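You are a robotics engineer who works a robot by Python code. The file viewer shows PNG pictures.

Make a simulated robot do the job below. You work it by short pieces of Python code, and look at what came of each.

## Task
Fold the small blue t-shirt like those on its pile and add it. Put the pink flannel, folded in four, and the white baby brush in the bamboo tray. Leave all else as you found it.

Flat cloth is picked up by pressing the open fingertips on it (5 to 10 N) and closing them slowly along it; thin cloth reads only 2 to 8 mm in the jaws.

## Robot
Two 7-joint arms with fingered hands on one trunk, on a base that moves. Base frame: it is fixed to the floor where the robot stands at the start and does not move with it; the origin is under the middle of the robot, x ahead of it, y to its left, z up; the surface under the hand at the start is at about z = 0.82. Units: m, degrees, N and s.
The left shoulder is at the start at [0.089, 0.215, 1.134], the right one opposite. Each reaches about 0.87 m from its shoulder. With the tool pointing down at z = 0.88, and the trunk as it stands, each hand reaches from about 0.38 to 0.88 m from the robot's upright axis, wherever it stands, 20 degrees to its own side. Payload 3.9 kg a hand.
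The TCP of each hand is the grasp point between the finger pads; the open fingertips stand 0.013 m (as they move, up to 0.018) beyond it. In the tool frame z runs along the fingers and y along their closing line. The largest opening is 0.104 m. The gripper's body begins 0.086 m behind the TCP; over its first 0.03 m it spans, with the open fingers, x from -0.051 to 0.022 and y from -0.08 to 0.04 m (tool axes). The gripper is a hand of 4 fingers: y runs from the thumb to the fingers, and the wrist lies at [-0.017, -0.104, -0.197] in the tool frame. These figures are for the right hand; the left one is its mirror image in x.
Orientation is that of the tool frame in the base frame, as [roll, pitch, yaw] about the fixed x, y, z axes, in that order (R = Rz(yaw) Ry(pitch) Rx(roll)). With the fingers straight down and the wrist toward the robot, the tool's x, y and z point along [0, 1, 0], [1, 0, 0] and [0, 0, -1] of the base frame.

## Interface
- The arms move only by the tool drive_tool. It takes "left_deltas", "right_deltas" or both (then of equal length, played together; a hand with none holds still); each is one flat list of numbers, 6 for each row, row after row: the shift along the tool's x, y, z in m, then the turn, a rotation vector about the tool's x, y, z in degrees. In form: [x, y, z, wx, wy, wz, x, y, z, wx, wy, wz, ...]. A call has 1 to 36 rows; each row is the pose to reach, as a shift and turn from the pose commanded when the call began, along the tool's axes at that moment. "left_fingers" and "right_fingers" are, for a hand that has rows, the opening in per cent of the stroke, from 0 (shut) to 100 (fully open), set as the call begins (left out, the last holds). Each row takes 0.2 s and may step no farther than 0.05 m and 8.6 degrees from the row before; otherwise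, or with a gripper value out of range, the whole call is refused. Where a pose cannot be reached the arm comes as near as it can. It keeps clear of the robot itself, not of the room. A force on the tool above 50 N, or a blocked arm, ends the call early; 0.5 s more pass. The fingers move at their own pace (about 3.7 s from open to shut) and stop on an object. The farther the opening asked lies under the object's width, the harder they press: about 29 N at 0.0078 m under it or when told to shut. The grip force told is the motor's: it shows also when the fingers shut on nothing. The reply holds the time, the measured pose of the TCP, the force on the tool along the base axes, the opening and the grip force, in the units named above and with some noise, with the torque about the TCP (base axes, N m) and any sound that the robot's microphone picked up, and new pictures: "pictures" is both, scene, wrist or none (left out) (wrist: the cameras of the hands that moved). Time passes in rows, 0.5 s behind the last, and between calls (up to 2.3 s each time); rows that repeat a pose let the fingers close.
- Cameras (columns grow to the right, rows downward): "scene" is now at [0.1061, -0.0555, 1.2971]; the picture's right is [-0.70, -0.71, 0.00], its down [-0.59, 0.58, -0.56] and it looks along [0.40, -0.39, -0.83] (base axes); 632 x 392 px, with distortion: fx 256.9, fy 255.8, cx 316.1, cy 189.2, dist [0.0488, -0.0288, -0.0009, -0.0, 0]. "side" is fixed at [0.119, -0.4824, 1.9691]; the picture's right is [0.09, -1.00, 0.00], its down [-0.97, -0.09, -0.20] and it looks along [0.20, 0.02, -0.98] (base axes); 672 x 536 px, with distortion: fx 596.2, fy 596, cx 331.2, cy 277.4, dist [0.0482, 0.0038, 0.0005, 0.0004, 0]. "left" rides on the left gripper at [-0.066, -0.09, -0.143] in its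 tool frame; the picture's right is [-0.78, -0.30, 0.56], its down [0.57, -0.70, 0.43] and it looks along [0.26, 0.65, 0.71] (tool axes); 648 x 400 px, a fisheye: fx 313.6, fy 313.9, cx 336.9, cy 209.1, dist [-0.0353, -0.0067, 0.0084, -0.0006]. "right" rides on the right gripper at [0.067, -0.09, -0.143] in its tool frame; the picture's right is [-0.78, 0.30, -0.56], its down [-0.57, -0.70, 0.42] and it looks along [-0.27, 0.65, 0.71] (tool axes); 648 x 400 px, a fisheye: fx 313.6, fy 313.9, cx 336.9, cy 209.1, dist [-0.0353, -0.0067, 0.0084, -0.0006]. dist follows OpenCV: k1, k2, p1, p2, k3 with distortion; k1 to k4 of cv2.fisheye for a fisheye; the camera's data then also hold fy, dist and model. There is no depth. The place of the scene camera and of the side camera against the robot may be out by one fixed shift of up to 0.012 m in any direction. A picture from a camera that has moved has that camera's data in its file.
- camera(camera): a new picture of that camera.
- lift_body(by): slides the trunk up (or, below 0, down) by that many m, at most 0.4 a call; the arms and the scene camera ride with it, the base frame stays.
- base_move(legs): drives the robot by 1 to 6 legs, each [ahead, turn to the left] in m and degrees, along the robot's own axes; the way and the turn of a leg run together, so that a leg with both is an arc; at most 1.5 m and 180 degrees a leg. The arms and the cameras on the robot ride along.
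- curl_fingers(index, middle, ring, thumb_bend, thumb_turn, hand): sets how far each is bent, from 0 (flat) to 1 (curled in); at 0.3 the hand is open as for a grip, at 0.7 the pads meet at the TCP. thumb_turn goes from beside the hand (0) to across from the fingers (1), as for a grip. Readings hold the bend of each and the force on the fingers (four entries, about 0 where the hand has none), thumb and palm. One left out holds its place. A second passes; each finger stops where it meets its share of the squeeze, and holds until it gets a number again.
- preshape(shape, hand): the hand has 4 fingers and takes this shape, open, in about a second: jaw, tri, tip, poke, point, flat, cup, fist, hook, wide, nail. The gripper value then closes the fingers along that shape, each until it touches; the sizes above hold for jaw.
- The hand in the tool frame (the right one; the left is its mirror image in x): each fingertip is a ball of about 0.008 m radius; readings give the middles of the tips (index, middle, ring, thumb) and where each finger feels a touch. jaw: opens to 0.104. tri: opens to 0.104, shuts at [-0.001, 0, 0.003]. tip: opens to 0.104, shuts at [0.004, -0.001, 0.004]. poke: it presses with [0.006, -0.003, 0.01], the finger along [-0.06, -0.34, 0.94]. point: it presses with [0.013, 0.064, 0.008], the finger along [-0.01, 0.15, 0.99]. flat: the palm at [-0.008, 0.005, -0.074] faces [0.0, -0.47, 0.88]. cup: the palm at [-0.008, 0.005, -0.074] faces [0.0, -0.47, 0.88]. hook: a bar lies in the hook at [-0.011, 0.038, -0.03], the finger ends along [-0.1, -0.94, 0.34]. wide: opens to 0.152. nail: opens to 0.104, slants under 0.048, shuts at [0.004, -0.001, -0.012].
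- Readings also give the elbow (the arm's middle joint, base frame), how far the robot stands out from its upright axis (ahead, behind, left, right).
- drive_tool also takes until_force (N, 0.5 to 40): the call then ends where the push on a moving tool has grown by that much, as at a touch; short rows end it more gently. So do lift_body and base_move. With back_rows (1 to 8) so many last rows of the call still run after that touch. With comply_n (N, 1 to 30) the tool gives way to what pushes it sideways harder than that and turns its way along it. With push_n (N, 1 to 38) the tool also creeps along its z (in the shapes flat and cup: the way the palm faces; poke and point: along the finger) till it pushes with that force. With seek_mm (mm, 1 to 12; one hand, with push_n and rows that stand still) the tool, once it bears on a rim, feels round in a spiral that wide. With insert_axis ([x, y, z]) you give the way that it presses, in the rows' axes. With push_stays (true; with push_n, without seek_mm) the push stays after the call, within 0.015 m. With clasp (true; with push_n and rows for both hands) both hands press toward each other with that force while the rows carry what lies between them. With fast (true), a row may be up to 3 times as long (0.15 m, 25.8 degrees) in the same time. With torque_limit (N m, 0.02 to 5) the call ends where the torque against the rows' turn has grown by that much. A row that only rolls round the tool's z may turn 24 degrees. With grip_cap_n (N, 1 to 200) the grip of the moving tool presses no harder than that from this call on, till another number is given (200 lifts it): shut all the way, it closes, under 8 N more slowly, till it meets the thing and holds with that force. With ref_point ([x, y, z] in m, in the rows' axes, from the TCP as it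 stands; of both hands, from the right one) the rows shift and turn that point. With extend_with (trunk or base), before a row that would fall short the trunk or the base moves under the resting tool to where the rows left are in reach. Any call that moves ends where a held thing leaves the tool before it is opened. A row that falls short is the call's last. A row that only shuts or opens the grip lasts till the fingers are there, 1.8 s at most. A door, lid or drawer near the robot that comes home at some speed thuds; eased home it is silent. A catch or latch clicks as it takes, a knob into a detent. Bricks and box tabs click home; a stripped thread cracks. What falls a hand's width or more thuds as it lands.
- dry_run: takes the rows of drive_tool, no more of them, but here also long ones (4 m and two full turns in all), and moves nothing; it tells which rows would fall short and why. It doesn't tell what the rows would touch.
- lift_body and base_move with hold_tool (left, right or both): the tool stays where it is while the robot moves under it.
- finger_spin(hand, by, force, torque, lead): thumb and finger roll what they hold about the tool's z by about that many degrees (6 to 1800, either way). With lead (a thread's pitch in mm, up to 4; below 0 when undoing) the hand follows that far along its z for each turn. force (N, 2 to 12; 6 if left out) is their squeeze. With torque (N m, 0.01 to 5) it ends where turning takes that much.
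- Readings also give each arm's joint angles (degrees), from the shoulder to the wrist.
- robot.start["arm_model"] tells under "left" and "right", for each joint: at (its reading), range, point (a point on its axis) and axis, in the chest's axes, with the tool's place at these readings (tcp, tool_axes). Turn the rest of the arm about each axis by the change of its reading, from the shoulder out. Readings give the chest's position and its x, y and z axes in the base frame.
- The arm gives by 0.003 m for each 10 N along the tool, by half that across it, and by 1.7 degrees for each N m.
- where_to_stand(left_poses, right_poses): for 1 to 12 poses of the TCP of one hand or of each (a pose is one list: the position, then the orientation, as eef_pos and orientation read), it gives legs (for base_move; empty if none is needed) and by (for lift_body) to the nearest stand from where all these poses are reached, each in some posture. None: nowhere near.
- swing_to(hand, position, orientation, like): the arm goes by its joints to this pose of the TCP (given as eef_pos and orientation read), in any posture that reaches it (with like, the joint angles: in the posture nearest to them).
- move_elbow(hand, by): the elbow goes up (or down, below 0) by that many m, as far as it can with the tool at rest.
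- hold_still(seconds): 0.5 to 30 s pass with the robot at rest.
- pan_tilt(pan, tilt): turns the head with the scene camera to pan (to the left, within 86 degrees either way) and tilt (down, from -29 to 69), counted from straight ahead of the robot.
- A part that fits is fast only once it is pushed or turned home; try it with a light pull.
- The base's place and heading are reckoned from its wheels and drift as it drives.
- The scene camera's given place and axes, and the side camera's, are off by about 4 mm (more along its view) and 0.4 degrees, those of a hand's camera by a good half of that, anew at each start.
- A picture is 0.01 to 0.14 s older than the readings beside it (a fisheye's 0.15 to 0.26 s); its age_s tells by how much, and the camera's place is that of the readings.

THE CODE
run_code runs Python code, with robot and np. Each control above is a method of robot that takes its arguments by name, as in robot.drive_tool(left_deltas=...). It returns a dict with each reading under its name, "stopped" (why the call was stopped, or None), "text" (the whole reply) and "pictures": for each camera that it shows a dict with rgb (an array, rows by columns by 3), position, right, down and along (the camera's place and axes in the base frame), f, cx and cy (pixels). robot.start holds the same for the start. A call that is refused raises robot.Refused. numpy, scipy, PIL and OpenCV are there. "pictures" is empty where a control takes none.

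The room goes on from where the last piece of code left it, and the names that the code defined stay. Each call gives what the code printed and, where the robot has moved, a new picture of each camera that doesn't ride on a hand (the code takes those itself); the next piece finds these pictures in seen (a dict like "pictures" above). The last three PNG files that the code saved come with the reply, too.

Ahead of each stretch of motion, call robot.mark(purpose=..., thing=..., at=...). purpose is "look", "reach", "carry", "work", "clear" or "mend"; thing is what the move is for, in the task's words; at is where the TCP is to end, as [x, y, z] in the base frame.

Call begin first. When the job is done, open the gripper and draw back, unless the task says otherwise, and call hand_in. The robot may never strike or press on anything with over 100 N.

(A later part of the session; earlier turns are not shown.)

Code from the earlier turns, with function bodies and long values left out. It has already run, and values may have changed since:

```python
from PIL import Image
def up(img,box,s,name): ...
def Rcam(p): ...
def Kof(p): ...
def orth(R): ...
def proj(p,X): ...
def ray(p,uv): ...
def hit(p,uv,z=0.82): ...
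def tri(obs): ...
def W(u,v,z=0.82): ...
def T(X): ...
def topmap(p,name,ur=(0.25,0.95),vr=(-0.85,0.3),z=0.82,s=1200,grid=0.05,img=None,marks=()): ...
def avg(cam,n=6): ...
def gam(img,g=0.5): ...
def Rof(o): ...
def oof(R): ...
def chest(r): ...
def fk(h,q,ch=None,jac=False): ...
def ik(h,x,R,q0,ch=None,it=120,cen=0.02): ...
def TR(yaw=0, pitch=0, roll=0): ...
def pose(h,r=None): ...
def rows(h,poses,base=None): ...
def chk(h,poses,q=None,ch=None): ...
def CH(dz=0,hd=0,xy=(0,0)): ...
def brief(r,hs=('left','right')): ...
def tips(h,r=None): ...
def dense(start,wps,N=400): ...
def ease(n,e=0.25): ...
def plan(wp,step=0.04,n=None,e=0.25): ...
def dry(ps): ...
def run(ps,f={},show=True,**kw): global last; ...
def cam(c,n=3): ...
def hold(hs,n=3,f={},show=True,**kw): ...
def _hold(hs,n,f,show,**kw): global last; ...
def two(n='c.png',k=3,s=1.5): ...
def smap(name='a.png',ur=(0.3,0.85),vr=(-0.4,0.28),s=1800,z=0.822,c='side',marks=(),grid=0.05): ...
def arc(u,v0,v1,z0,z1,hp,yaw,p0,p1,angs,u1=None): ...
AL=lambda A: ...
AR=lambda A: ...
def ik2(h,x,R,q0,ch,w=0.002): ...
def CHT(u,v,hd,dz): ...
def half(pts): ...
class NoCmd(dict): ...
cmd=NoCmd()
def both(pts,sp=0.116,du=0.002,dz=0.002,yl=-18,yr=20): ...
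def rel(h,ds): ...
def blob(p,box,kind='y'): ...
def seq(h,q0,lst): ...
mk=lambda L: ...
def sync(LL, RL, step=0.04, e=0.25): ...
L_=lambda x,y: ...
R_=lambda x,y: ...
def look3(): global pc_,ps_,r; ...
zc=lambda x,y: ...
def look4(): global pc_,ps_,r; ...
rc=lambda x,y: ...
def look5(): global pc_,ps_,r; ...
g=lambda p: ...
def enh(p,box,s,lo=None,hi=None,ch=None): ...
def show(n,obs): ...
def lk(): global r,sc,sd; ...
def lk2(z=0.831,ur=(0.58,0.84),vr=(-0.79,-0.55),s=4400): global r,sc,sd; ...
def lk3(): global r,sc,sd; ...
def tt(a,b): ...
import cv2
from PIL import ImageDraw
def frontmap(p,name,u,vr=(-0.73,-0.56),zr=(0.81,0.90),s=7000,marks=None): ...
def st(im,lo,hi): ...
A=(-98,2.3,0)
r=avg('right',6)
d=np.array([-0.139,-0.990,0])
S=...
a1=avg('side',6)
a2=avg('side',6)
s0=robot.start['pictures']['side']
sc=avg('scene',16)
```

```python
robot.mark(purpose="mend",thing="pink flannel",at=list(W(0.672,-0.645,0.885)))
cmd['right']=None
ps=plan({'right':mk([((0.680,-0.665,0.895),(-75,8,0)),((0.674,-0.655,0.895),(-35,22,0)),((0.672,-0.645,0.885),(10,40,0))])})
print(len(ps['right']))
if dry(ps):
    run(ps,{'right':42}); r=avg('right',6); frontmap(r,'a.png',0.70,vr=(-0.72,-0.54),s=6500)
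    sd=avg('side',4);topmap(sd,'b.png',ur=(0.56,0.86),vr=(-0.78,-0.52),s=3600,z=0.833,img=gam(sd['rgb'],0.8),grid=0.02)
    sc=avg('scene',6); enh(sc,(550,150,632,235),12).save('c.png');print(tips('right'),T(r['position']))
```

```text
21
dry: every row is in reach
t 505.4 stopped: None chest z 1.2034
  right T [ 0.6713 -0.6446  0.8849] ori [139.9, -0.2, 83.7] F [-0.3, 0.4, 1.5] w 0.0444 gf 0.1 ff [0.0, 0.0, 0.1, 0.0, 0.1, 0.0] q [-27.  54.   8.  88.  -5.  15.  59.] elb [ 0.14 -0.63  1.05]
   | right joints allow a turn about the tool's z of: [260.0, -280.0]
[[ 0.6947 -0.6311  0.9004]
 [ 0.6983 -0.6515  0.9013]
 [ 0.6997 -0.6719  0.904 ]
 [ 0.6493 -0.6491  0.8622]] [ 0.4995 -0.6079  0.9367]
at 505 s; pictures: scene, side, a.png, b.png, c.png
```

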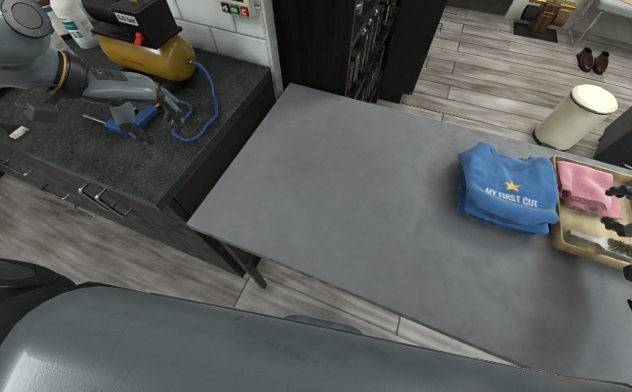

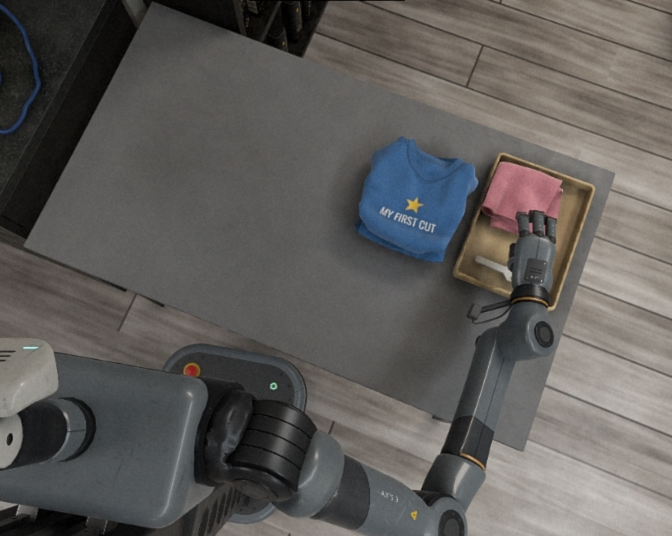

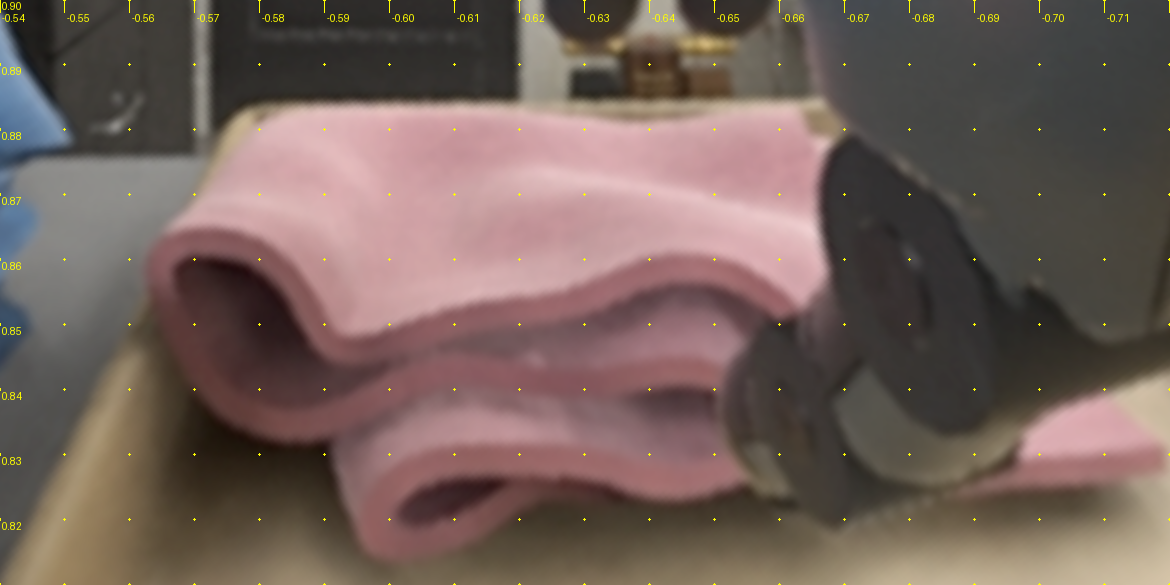

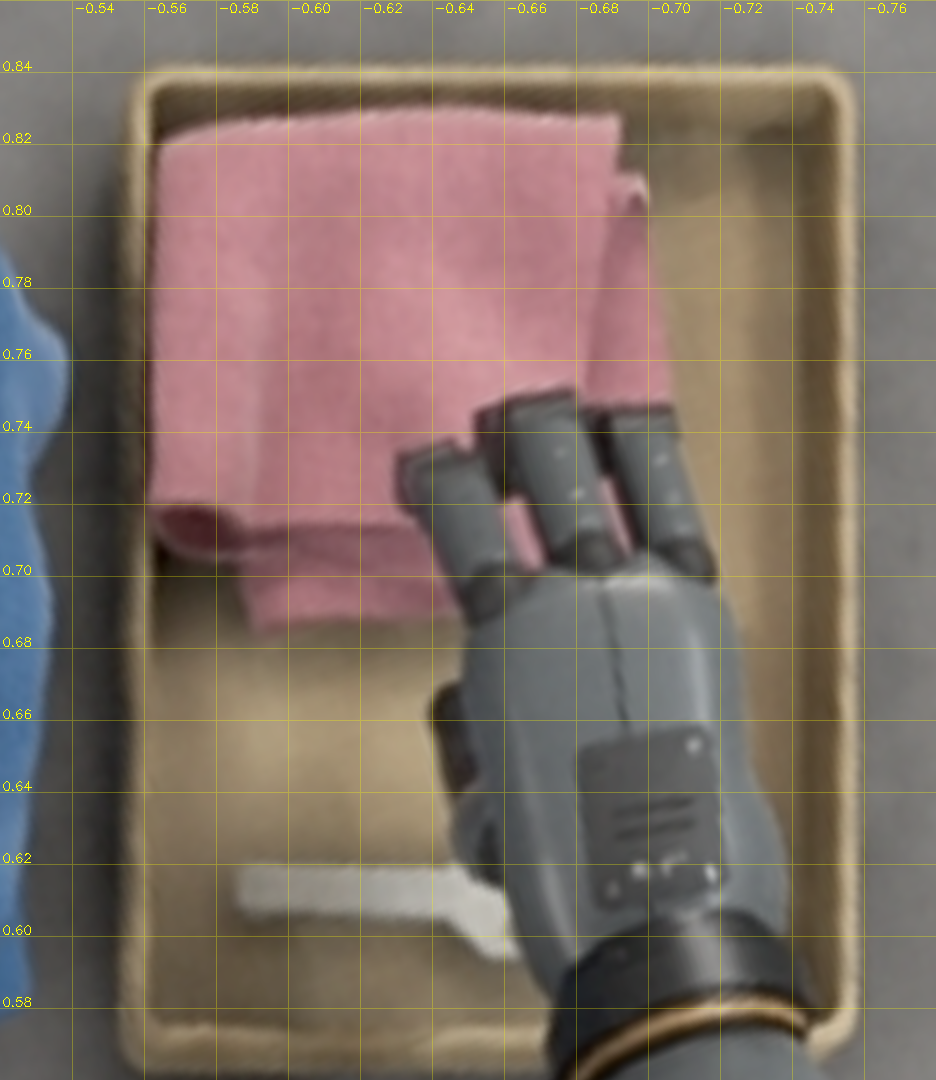

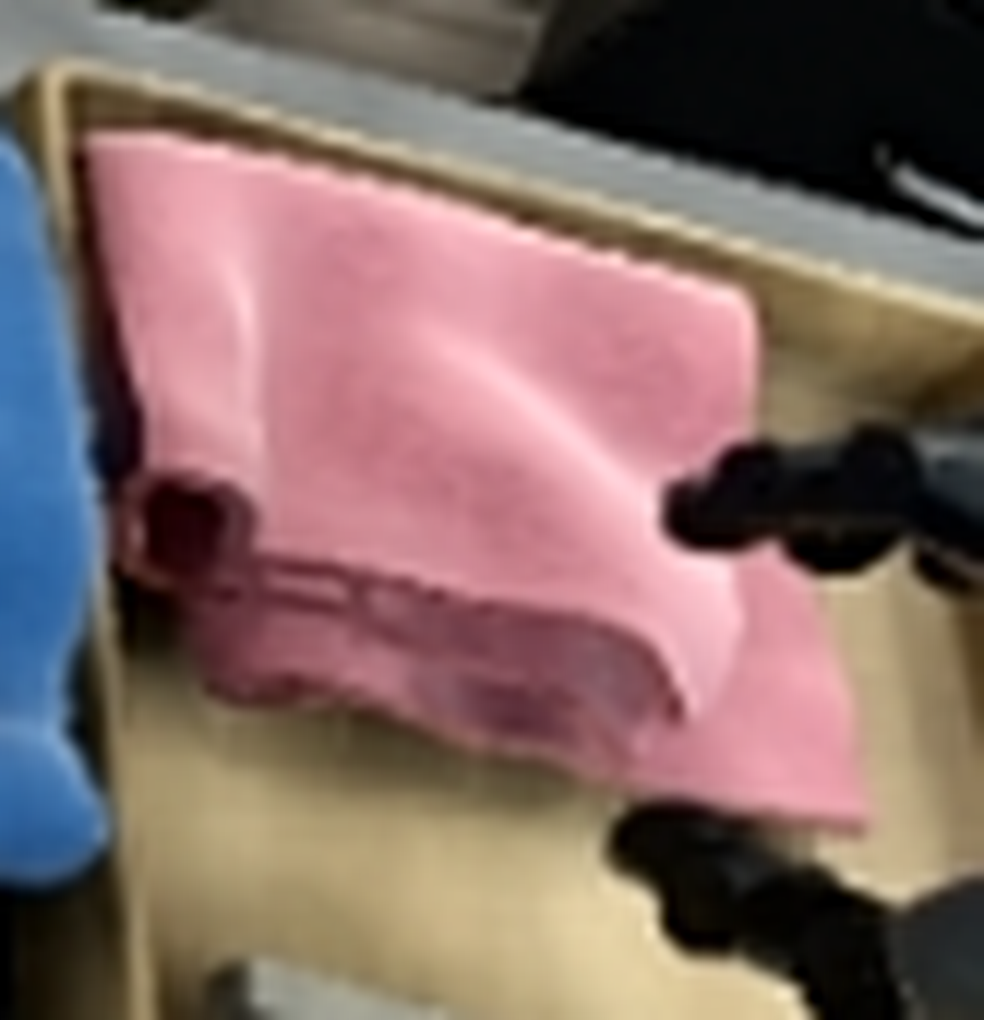

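```python
r_a=r
x0,R=pose('right')
Image.fromarray(gam(r['rgb'],0.8)).crop((280,250,520,400)).resize((1200,750),Image.BICUBIC).save('a.png')
for px in [(304,322),(312,336),(330,341),(348,345),(365,343),(385,350),(405,348),(415,328),(440,312),(466,292)]:
    dd=R.T@ray(r,px)[0];o=R.T@(r['position']-x0)
    print(px,[(o+dd*((xx-o[0])/dd[0])).round(3)[1:].tolist() for xx in (0.0,0.01)])
```

```text
(304, 322) [[-0.032, 0.015], [-0.04, -0.009]]
(312, 336) [[-0.043, -0.002], [-0.05, -0.023]]
(330, 341) [[-0.047, -0.022], [-0.054, -0.04]]
(348, 345) [[-0.051, -0.037], [-0.057, -0.053]]
(365, 343) [[-0.051, -0.049], [-0.057, -0.063]]
(385, 350) [[-0.056, -0.062], [-0.061, -0.074]]
(405, 348) [[-0.056, -0.071], [-0.061, -0.082]]
(415, 328) [[-0.049, -0.074], [-0.055, -0.085]]
(440, 312) [[-0.046, -0.084], [-0.052, -0.093]]
(466, 292) [[-0.041, -0.094], [-0.049, -0.101]]
at 505 s; pictures: a.png
```

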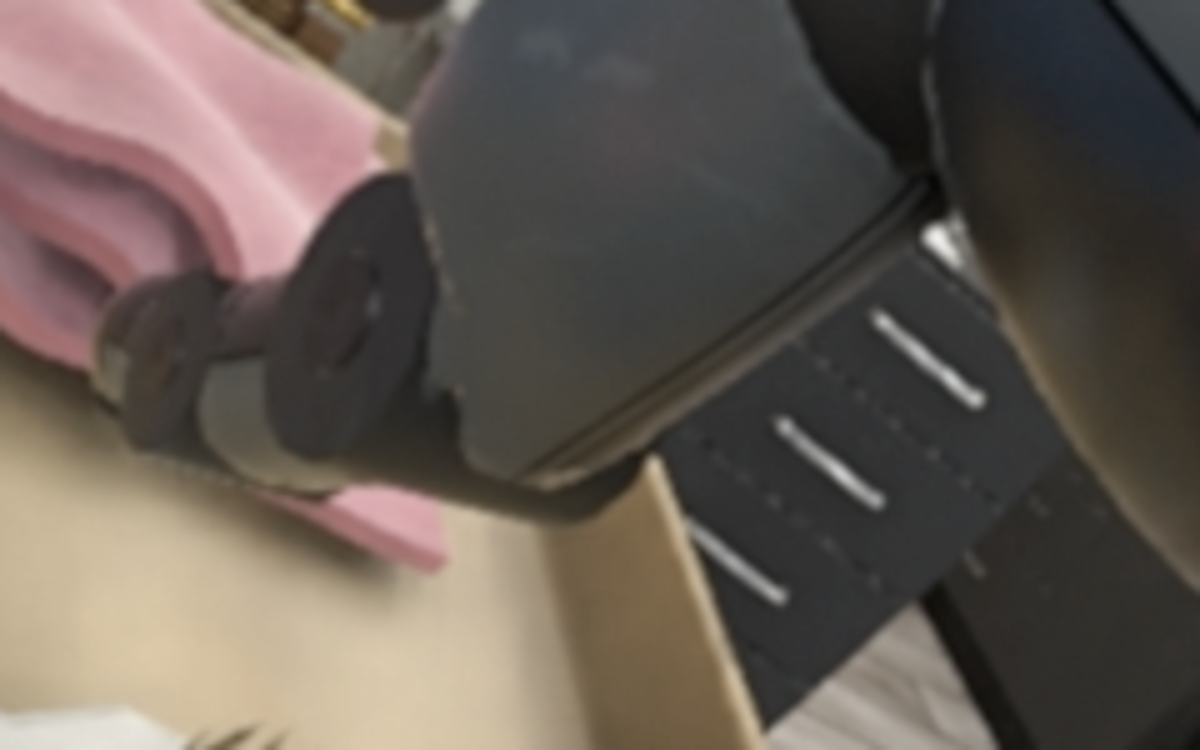

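```python
def TH_(p,a,y=-0.031,z=0.003):
    R=TR(*a);return (W(*p)-R@np.array([0,y,z]),R)
robot.mark(purpose="mend",thing="pink flannel",at=list(TH_((0.678,-0.646,0.843),(0,42,0))[0]))
ps=plan({'right':[TH_((0.667,-0.647,0.852),(3,41,0)),TH_((0.678,-0.646,0.843),(0,42,0))]},step=0.015)
print(len(ps['right']))
if dry(ps):
    run(ps); r=avg('right',6); frontmap(r,'a.png',0.695,vr=(-0.70,-0.58),zr=(0.815,0.885),s=10000)
    enh(r,(260,255,350,345),12).save('b.png')
    sc=avg('scene',6); enh(sc,(570,170,632,235),14).save('c.png');print(tips('right'),T(r['position']))
```

```text
6
dry: every row is in reach
t 507.1 stopped: None chest z 1.2034
  right T [ 0.6991 -0.6456  0.8662] ori [138.0, -0.1, 73.2] F [0.2, -0.2, 2.3] w 0.0444 gf 0.0 ff [0.0, 0.0, 0.1, 0.0, 0.0, 0.0] q [-19.  41.  10.  87. -10.   4.  53.] elb [ 0.16 -0.58  0.99]
   | right joints allow a turn about the tool's z of: [250.0, -280.0]
[[ 0.7241 -0.6366  0.8825]
 [ 0.7238 -0.6573  0.8834]
 [ 0.7214 -0.6776  0.8861]
 [ 0.6774 -0.6462  0.8428]] [ 0.5352 -0.5781  0.9127]
at 507 s; pictures: scene, side, a.png, b.png, c.png
```

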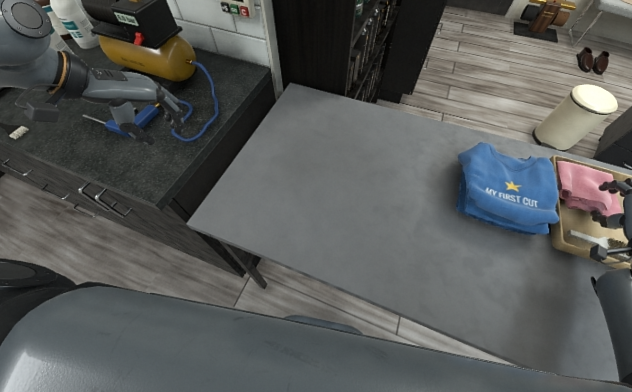

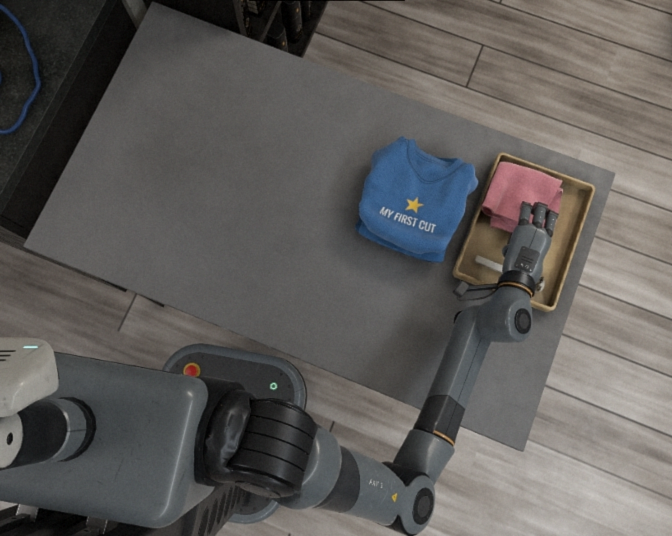

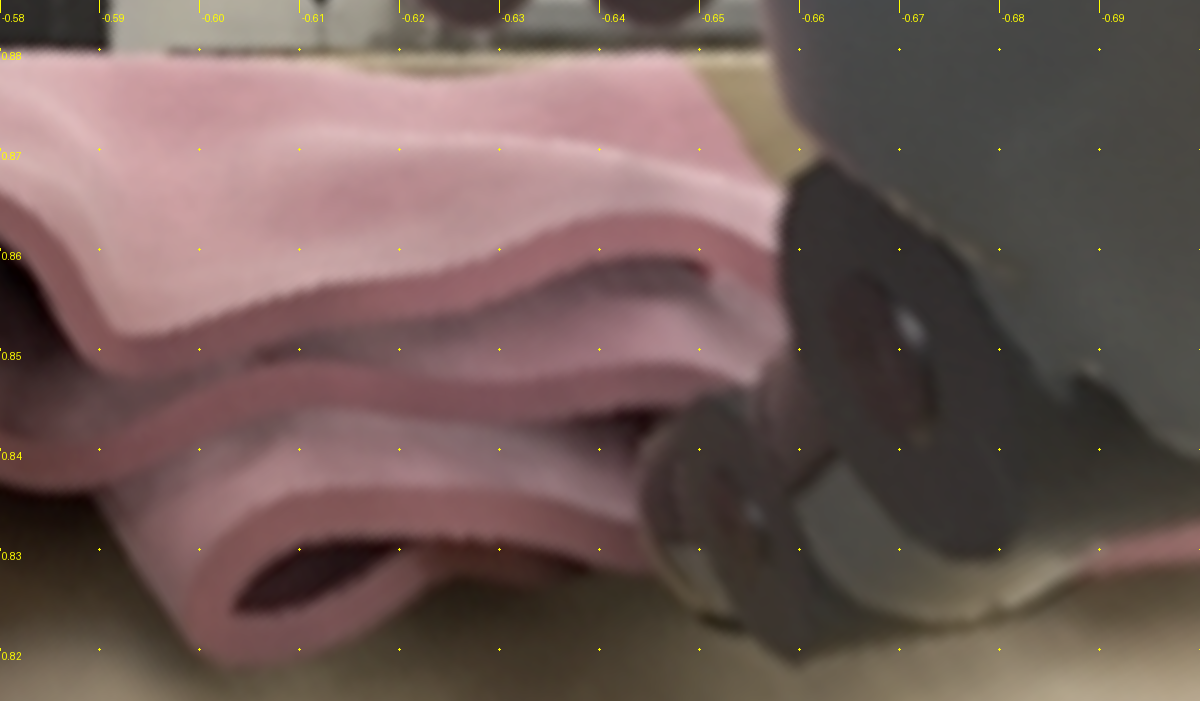

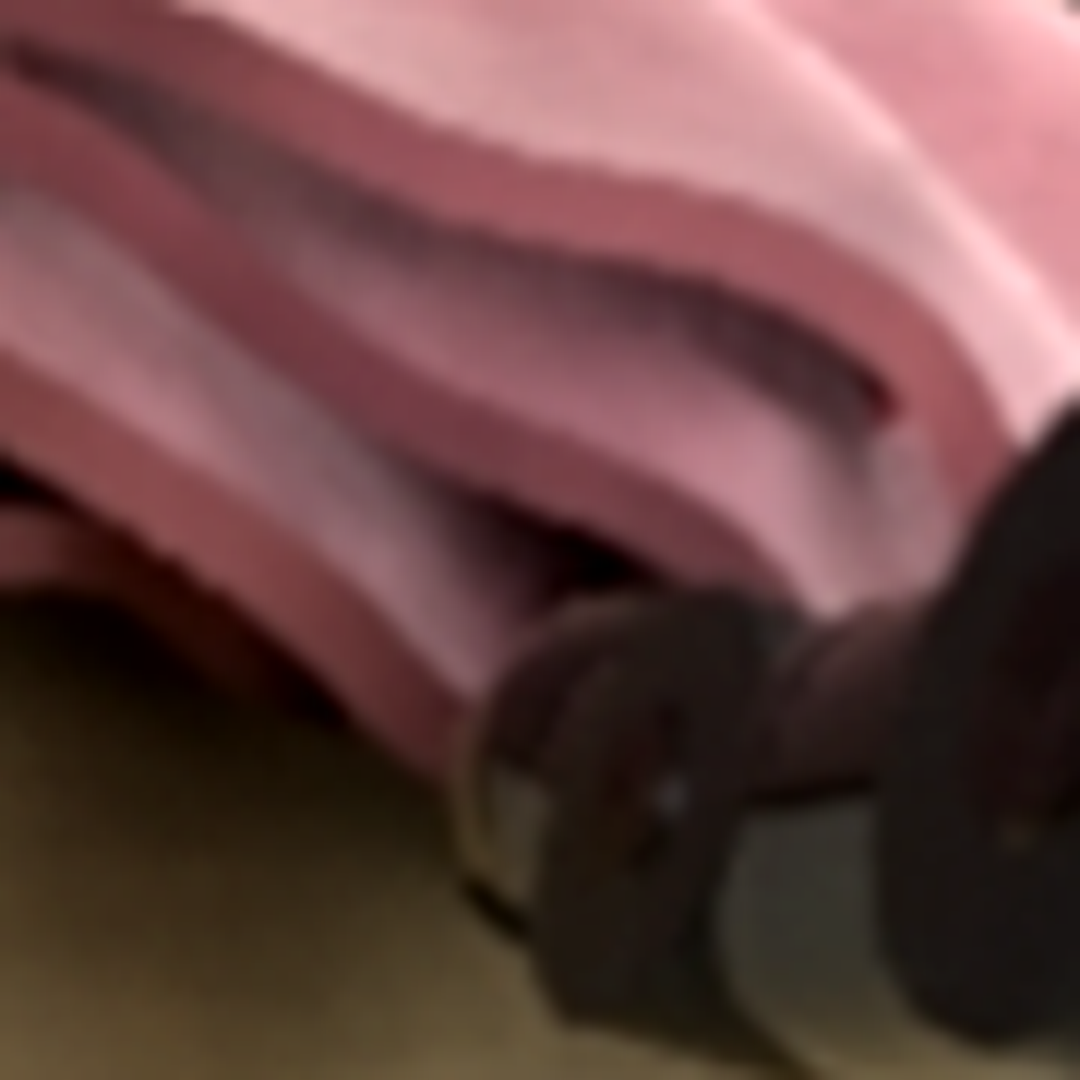

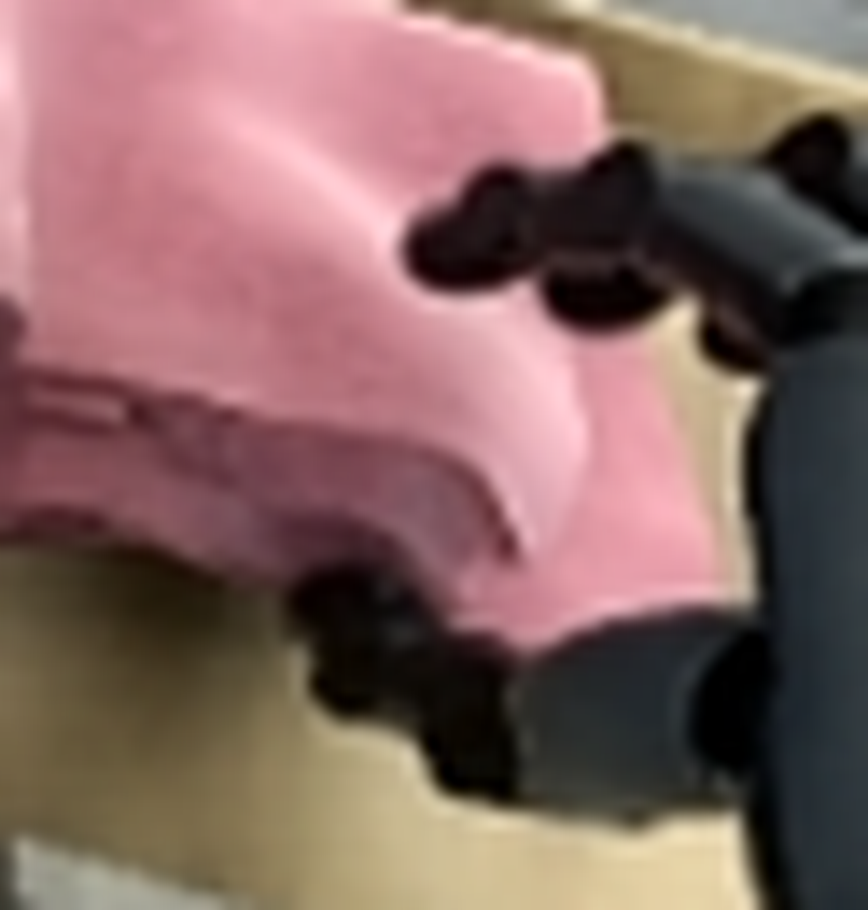

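```python
robot.mark(purpose="mend",thing="pink flannel",at=list(TH_((0.703,-0.646,0.843),(0,46,0))[0]))
ps={'right':[TH_((0.683,-0.646,0.8435),(0,42,0)),TH_((0.687,-0.646,0.841),(0,42,0)),TH_((0.691,-0.646,0.8405),(0,43,0)),TH_((0.696,-0.646,0.841),(0,44,0)),TH_((0.701,-0.646,0.8425),(0,45,0)),TH_((0.704,-0.646,0.8435),(0,46,0))]}
run(ps); r=avg('right',5)
enh(r,(215,220,365,360),8).save('b.png')
sc=avg('scene',5); enh(sc,(555,155,632,235),12).save('c.png');print(tips('right'),T(r['position']))
```

```text
t 508.8 stopped: None chest z 1.2034
  right T [ 0.7233 -0.6465  0.8677] ori [134.2, 0.4, 73.3] F [-0.2, 0.5, 2.1] w 0.0444 gf 0.0 ff [0.0, 0.1, 0.1, 0.0, 0.0, 0.0] q [-13.  38.  11.  81. -10.   8.  49.] elb [ 0.18 -0.57  0.98]
   | right joints allow a turn about the tool's z of: [250.0, -280.0]
[[ 0.7471 -0.6373  0.8855]
 [ 0.7468 -0.658   0.8866]
 [ 0.7443 -0.6783  0.8894]
 [ 0.7032 -0.6473  0.8429]] [ 0.5567 -0.5792  0.9026]
at 509 s; pictures: scene, side, b.png, c.png
```

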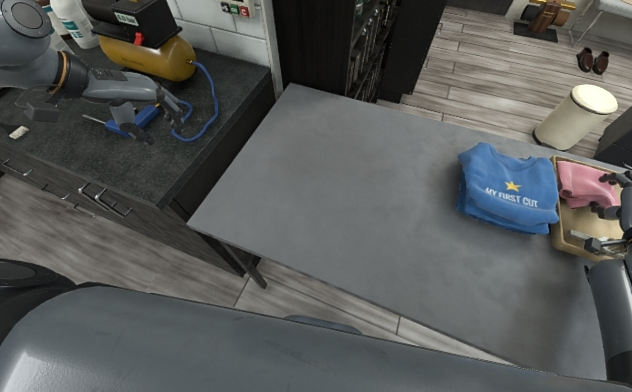

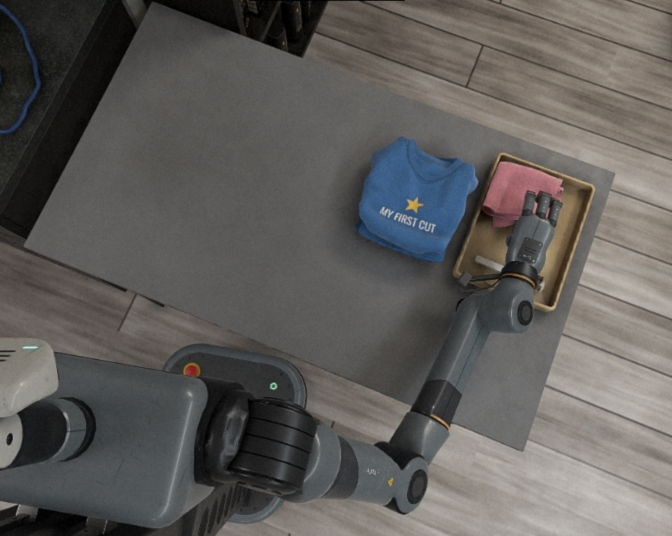

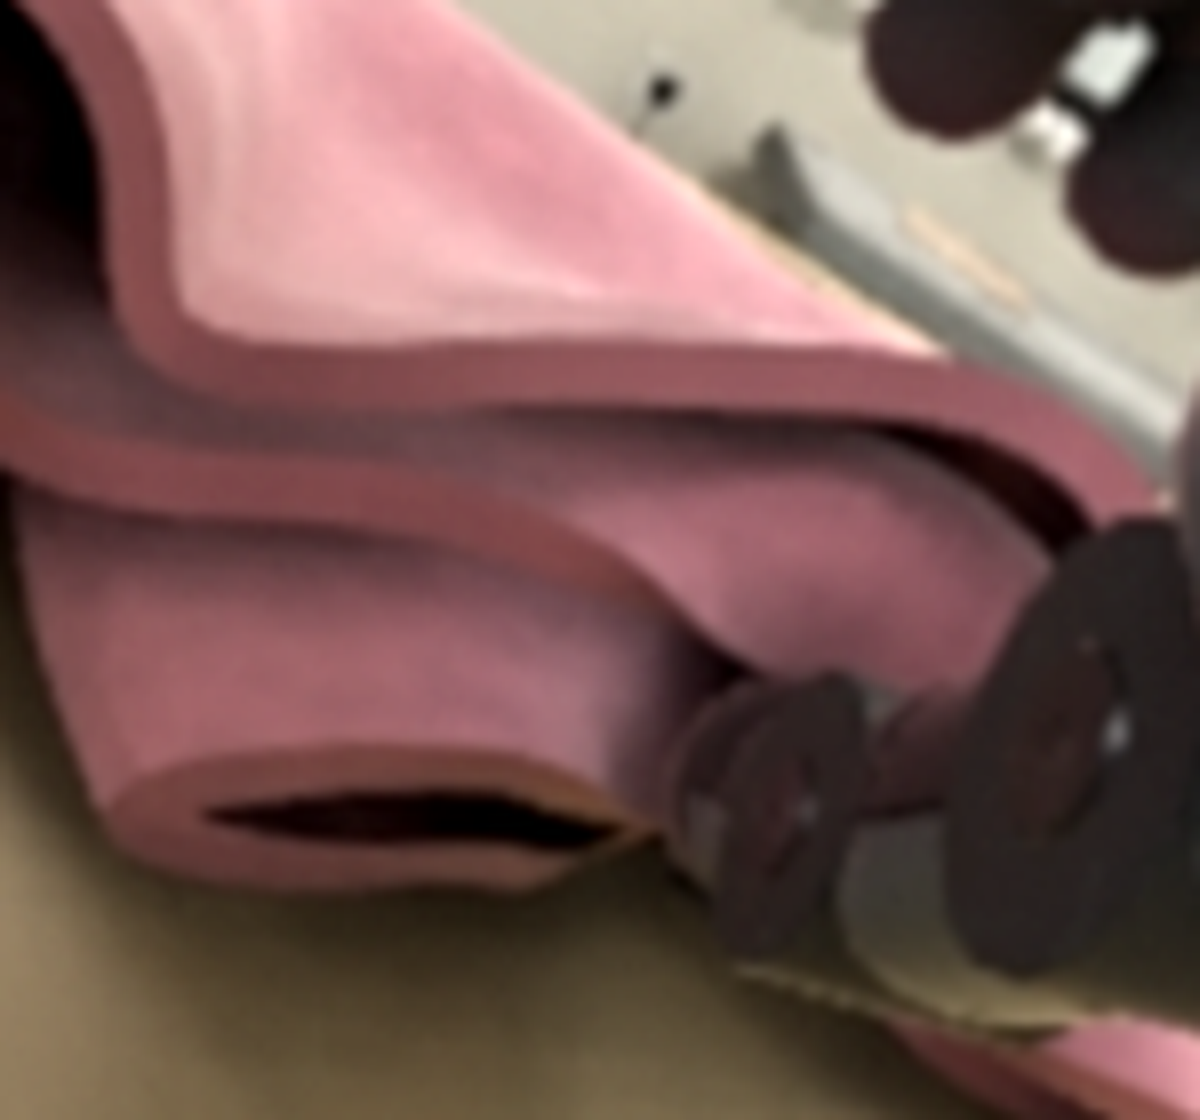

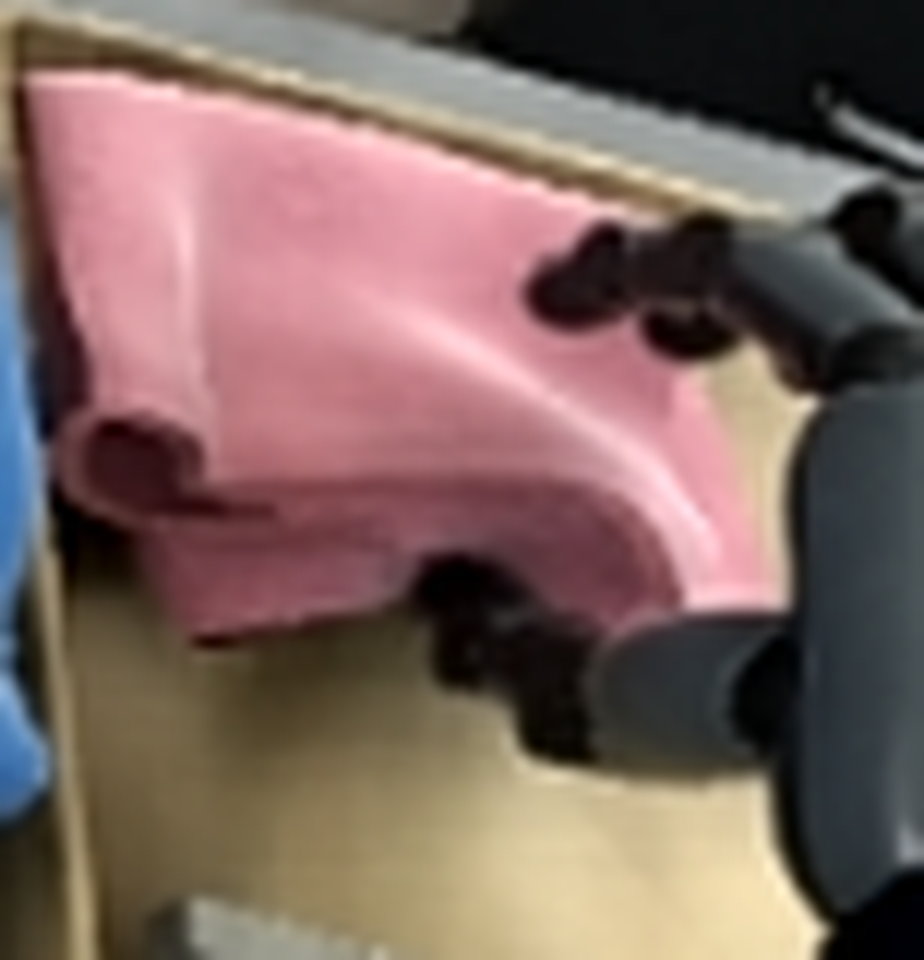

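```python
robot.mark(purpose="mend",thing="pink flannel",at=list(TH_((0.710,-0.648,0.860),(0,52,0))[0]))
ps={'right':[TH_((0.7045,-0.646,0.847),(0,47,0)),TH_((0.7055,-0.6465,0.851),(0,48.5,0)),TH_((0.707,-0.647,0.855),(0,50,0)),TH_((0.709,-0.648,0.859),(0,51.5,0)),TH_((0.710,-0.648,0.861),(0,52,0))]}
run(ps); r=avg('right',5)
enh(r,(215,220,365,360),8).save('b.png')
sc=avg('scene',5); enh(sc,(555,155,632,235),12).save('c.png');print(tips('right'),T(r['position']))
```

```text
t 509.9 stopped: None chest z 1.2034
  right T [ 0.7266 -0.6475  0.8866] ori [128.0, -0.3, 73.3] F [-0.7, 0.3, 2.3] w 0.0444 gf 0.0 ff [0.0, 0.0, 0.0, 0.1, 0.0, 0.1] q [-11.  33.  15.  81. -11.  13.  45.] elb [ 0.18 -0.55  0.96]
   | right joints allow a turn about the tool's z of: [270.0, -270.0]
[[ 0.7483 -0.6385  0.907 ]
 [ 0.7479 -0.6592  0.9078]
 [ 0.7452 -0.6795  0.91  ]
 [ 0.7093 -0.648   0.8598]] [ 0.5571 -0.5807  0.9044]
at 510 s; pictures: scene, side, b.png, c.png
```

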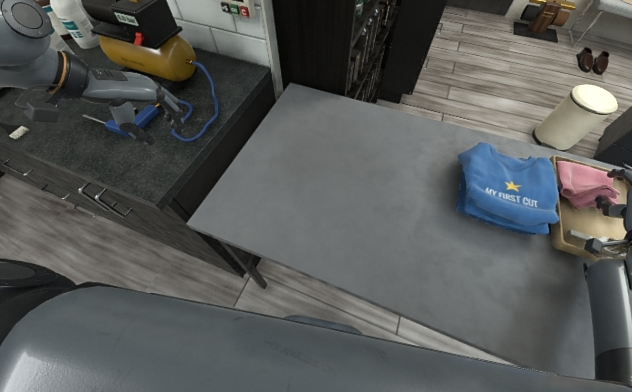

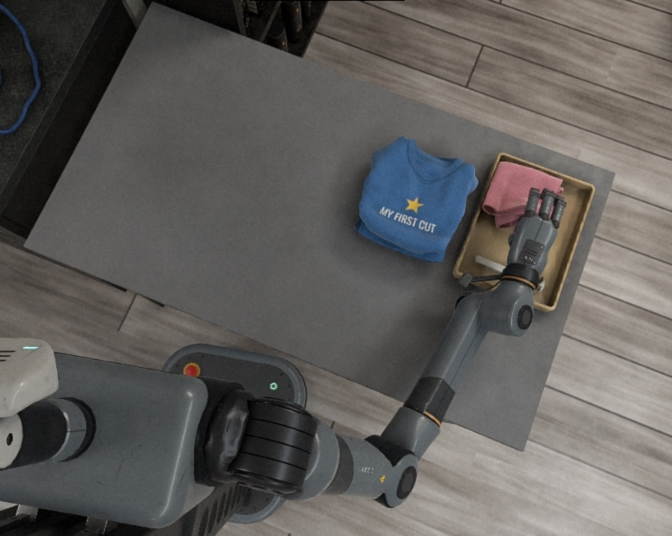

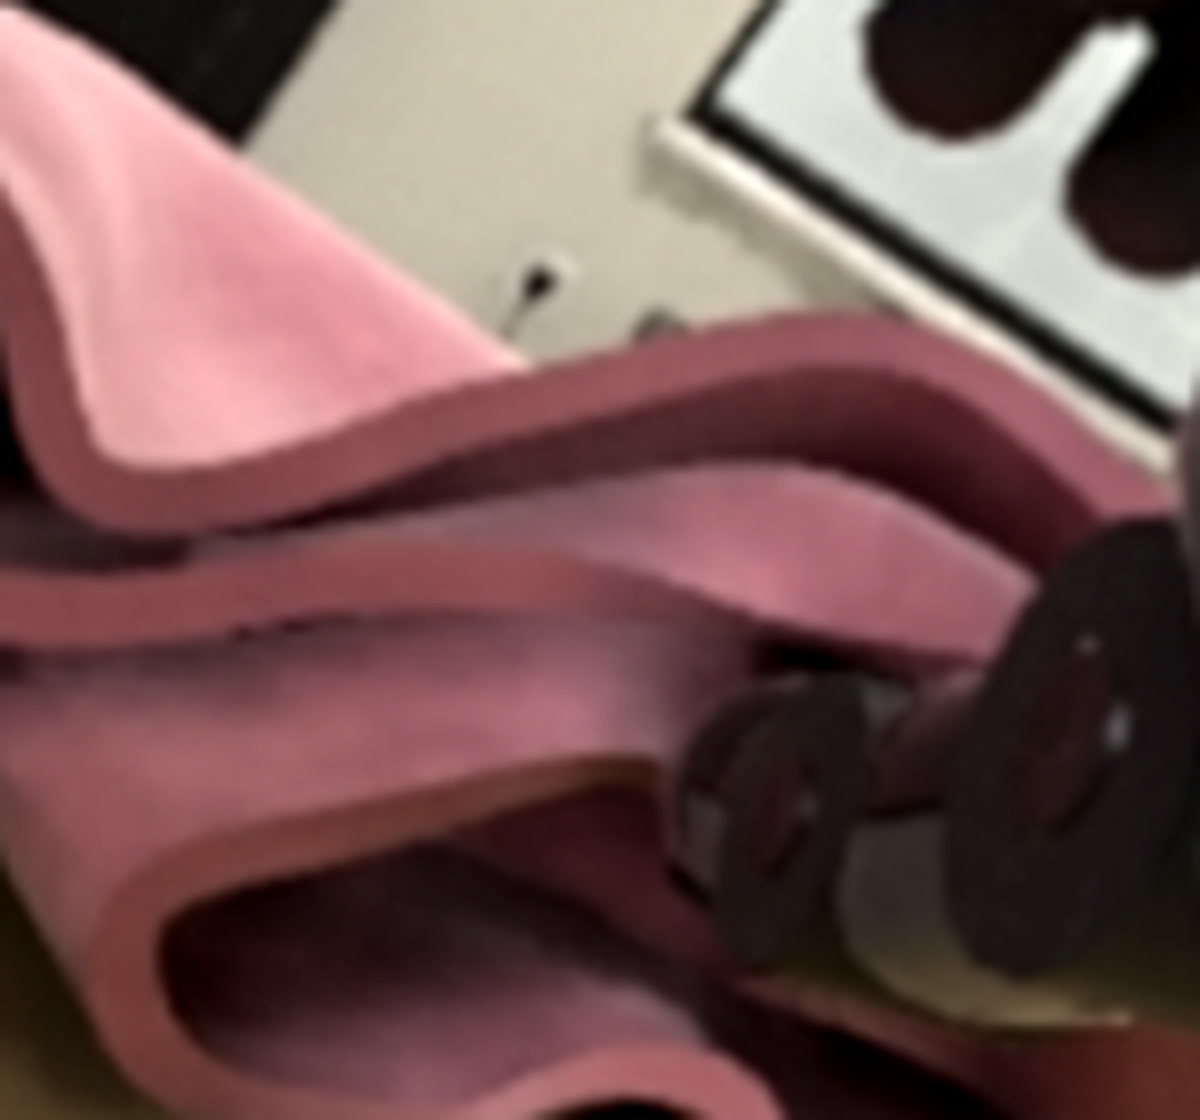

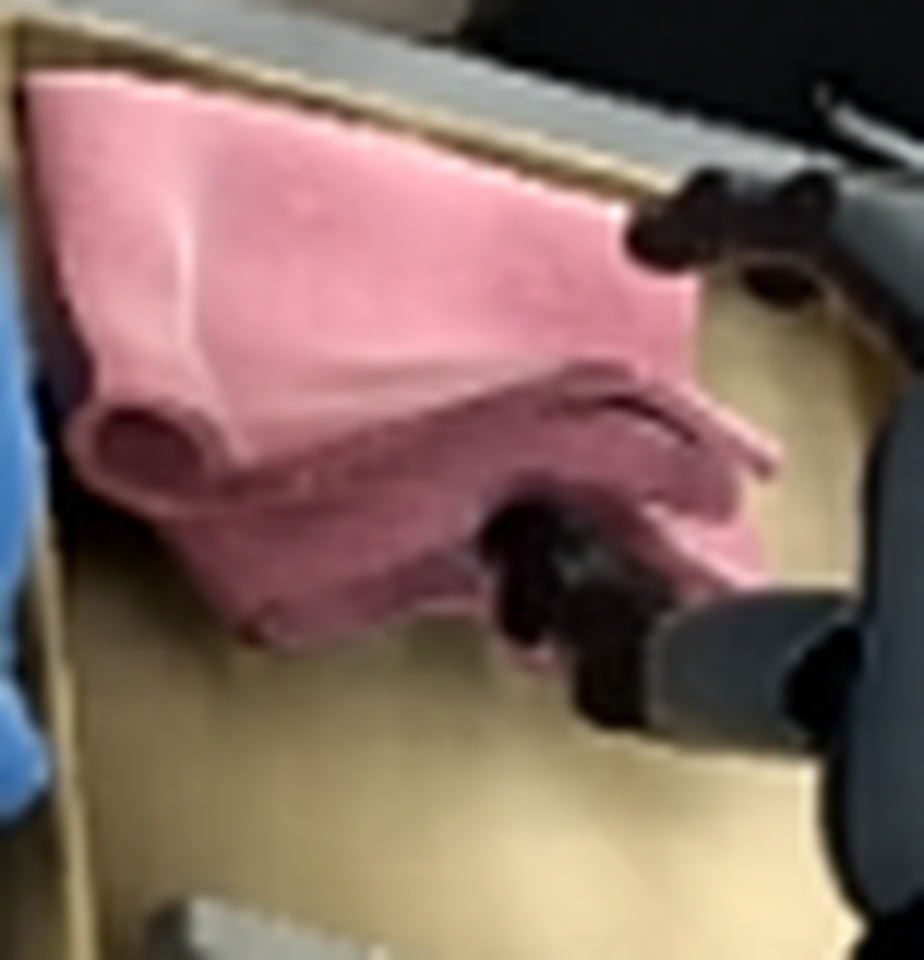

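```python
def sidemap(p,v,ur=(0.67,0.78),zr=(0.82,0.925),s=7000,lo=20,hi=230):
    us=np.arange(ur[0],ur[1],1/s);zs=np.arange(zr[1],zr[0],-1/s)
    U,Z=np.meshgrid(us,zs);o=W(0,0,0);eu=W(1,0,0)-o;ev=W(0,1,0)-o
    X=o+U.reshape(-1,1)*eu+v*ev+Z.reshape(-1,1)*np.array([0,0,1.])
    px=proj(p,X).astype(np.float32)
    im=cv2.remap(st(p['rgb'],lo,hi),px[:,0].reshape(U.shape),px[:,1].reshape(U.shape),cv2.INTER_CUBIC)
    I=Image.fromarray(gam(im,0.75));d=ImageDraw.Draw(I)
    for u in np.arange(0.60,0.85,0.01):
        x=(u-ur[0])*s;d.text((x+2,2),'%.2f'%u,fill=(255,255,0))
        for z in np.arange(0.80,0.95,0.01): d.ellipse([x-1,(zr[1]-z)*s-1,x+1,(zr[1]-z)*s+1],fill=(255,255,0))
    for z in np.arange(0.80,0.95,0.01): d.text((2,(zr[1]-z)*s),'%.2f'%z,fill=(255,255,0))
    for t in tips('right')[[1,3]]:
        x=(t[0]-ur[0])*s;y=(zr[1]-t[2])*s;d.ellipse([x-.008*s,y-.008*s,x+.008*s,y+.008*s],outline=(0,255,255))
    return I
sc=avg('scene',12);r=avg('right',8)
sidemap(r,-0.648).save('a.png');sidemap(sc,-0.648).save('b.png')
enh(r,(170,200,420,400),5).save('c.png')
```

```text
at 510 s; pictures: a.png, b.png, c.png
```

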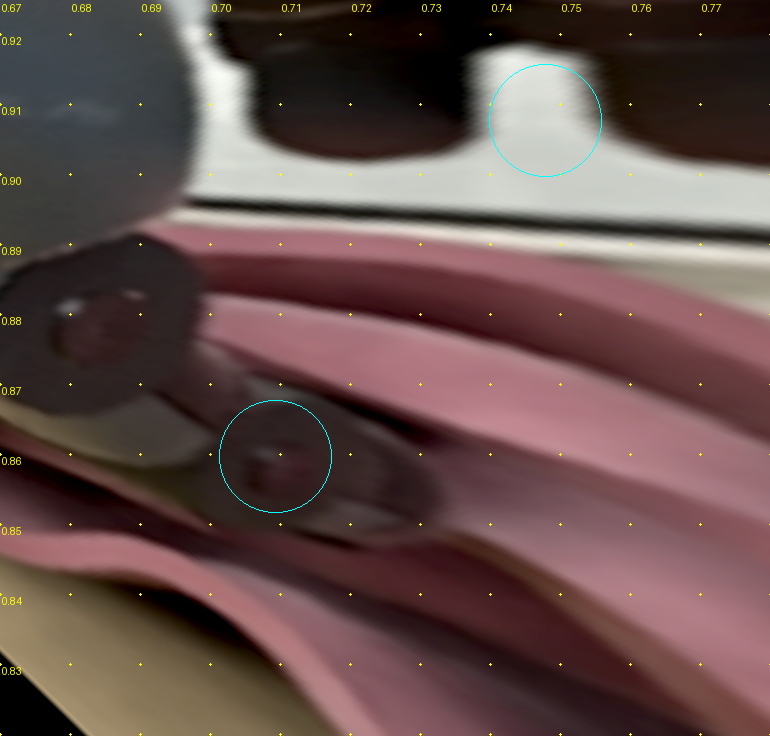

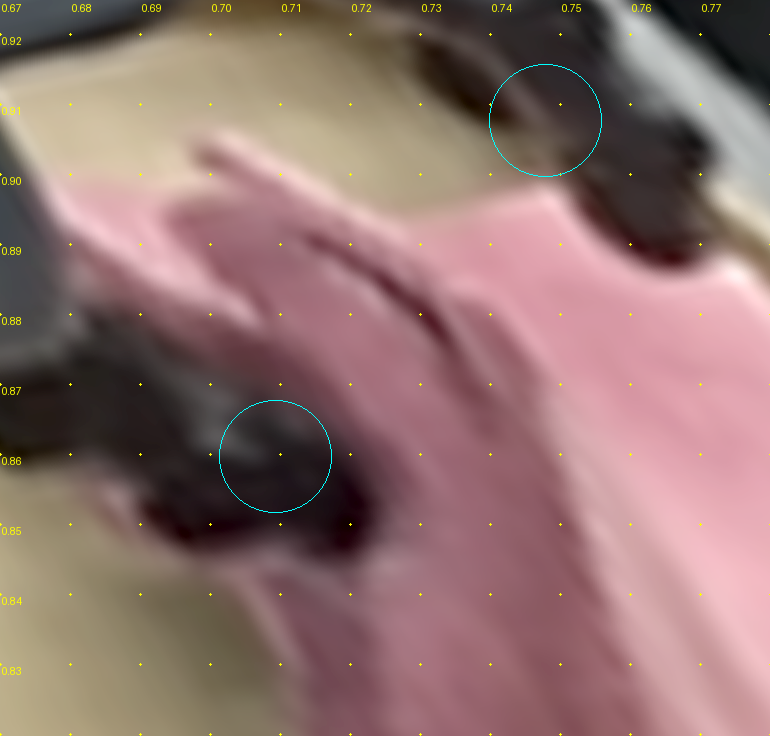

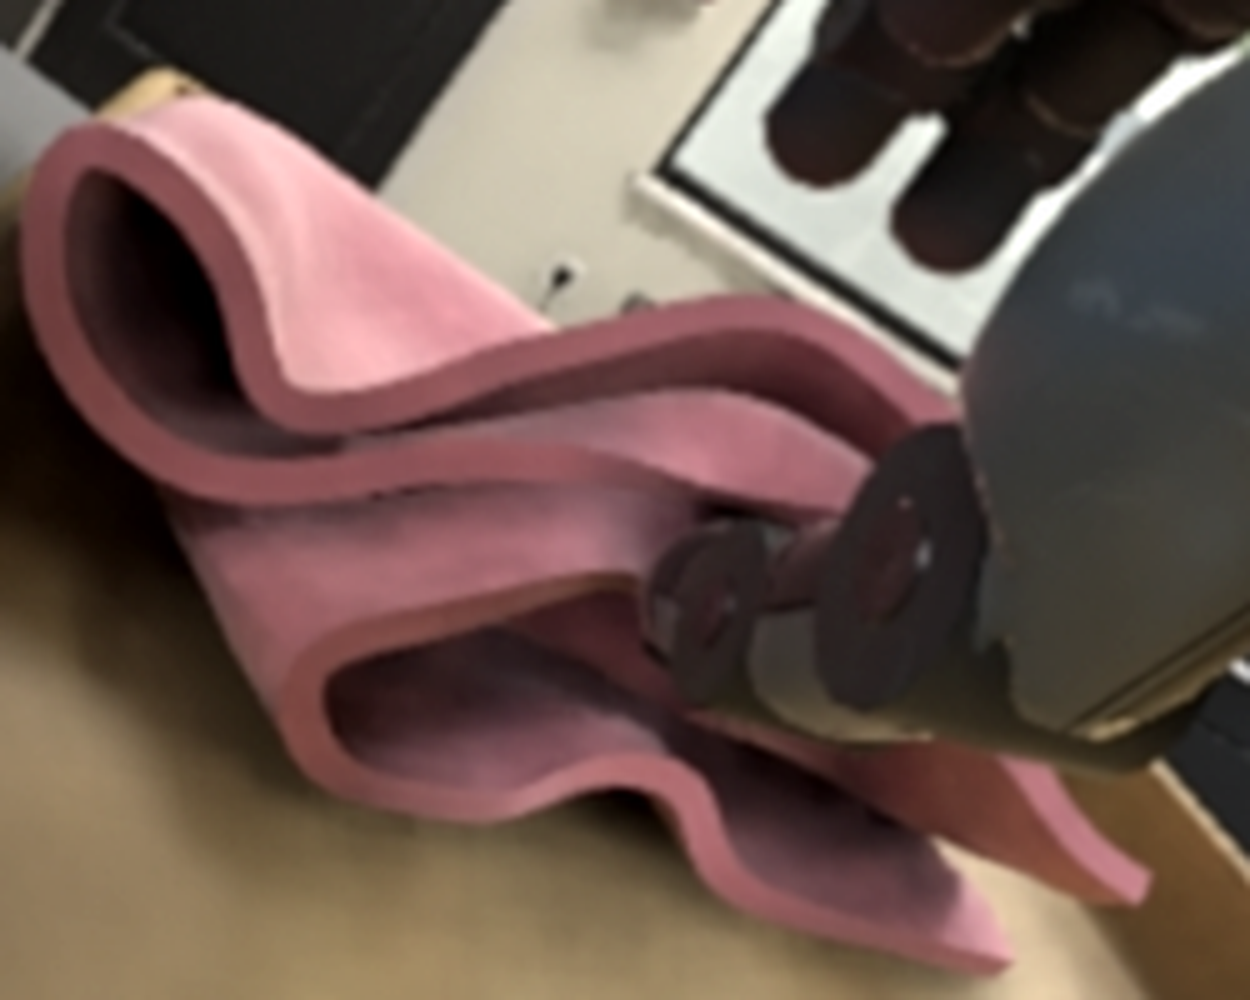

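```python
robot.mark(purpose="mend",thing="pink flannel",at=list(TH_((0.714,-0.648,0.862),(0,26,0))[0]))
ps=plan({'right':[TH_((0.712,-0.648,0.861),(0,39,0)),TH_((0.714,-0.648,0.862),(0,26,0))]},n=7)
run(ps); r=avg('right',5)
enh(r,(170,200,420,400),5).save('b.png')
sc=avg('scene',5); enh(sc,(555,155,632,235),12).save('c.png');print(tips('right'),T(r['position']))
```

```text
t 511.7 stopped: None chest z 1.2034
  right T [ 0.7412 -0.6482  0.8785] ori [153.7, 0.1, 73.0] F [-0.3, 0.0, 1.2] w 0.0444 gf 0.1 ff [0.0, 0.0, 0.0, 0.0, 0.1, 0.0] q [-11.  71. -12.  85.   8.  -8.  68.] elb [ 0.22 -0.65  1.1 ]
   | right joints allow a turn about the tool's z of: [190.0, -100.0]
[[ 0.7697 -0.6393  0.8874]
 [ 0.7696 -0.66    0.8885]
 [ 0.768  -0.6803  0.8918]
 [ 0.714  -0.6487  0.8618]] [ 0.5957 -0.5807  0.9672]
at 512 s; pictures: scene, side, b.png, c.png
```

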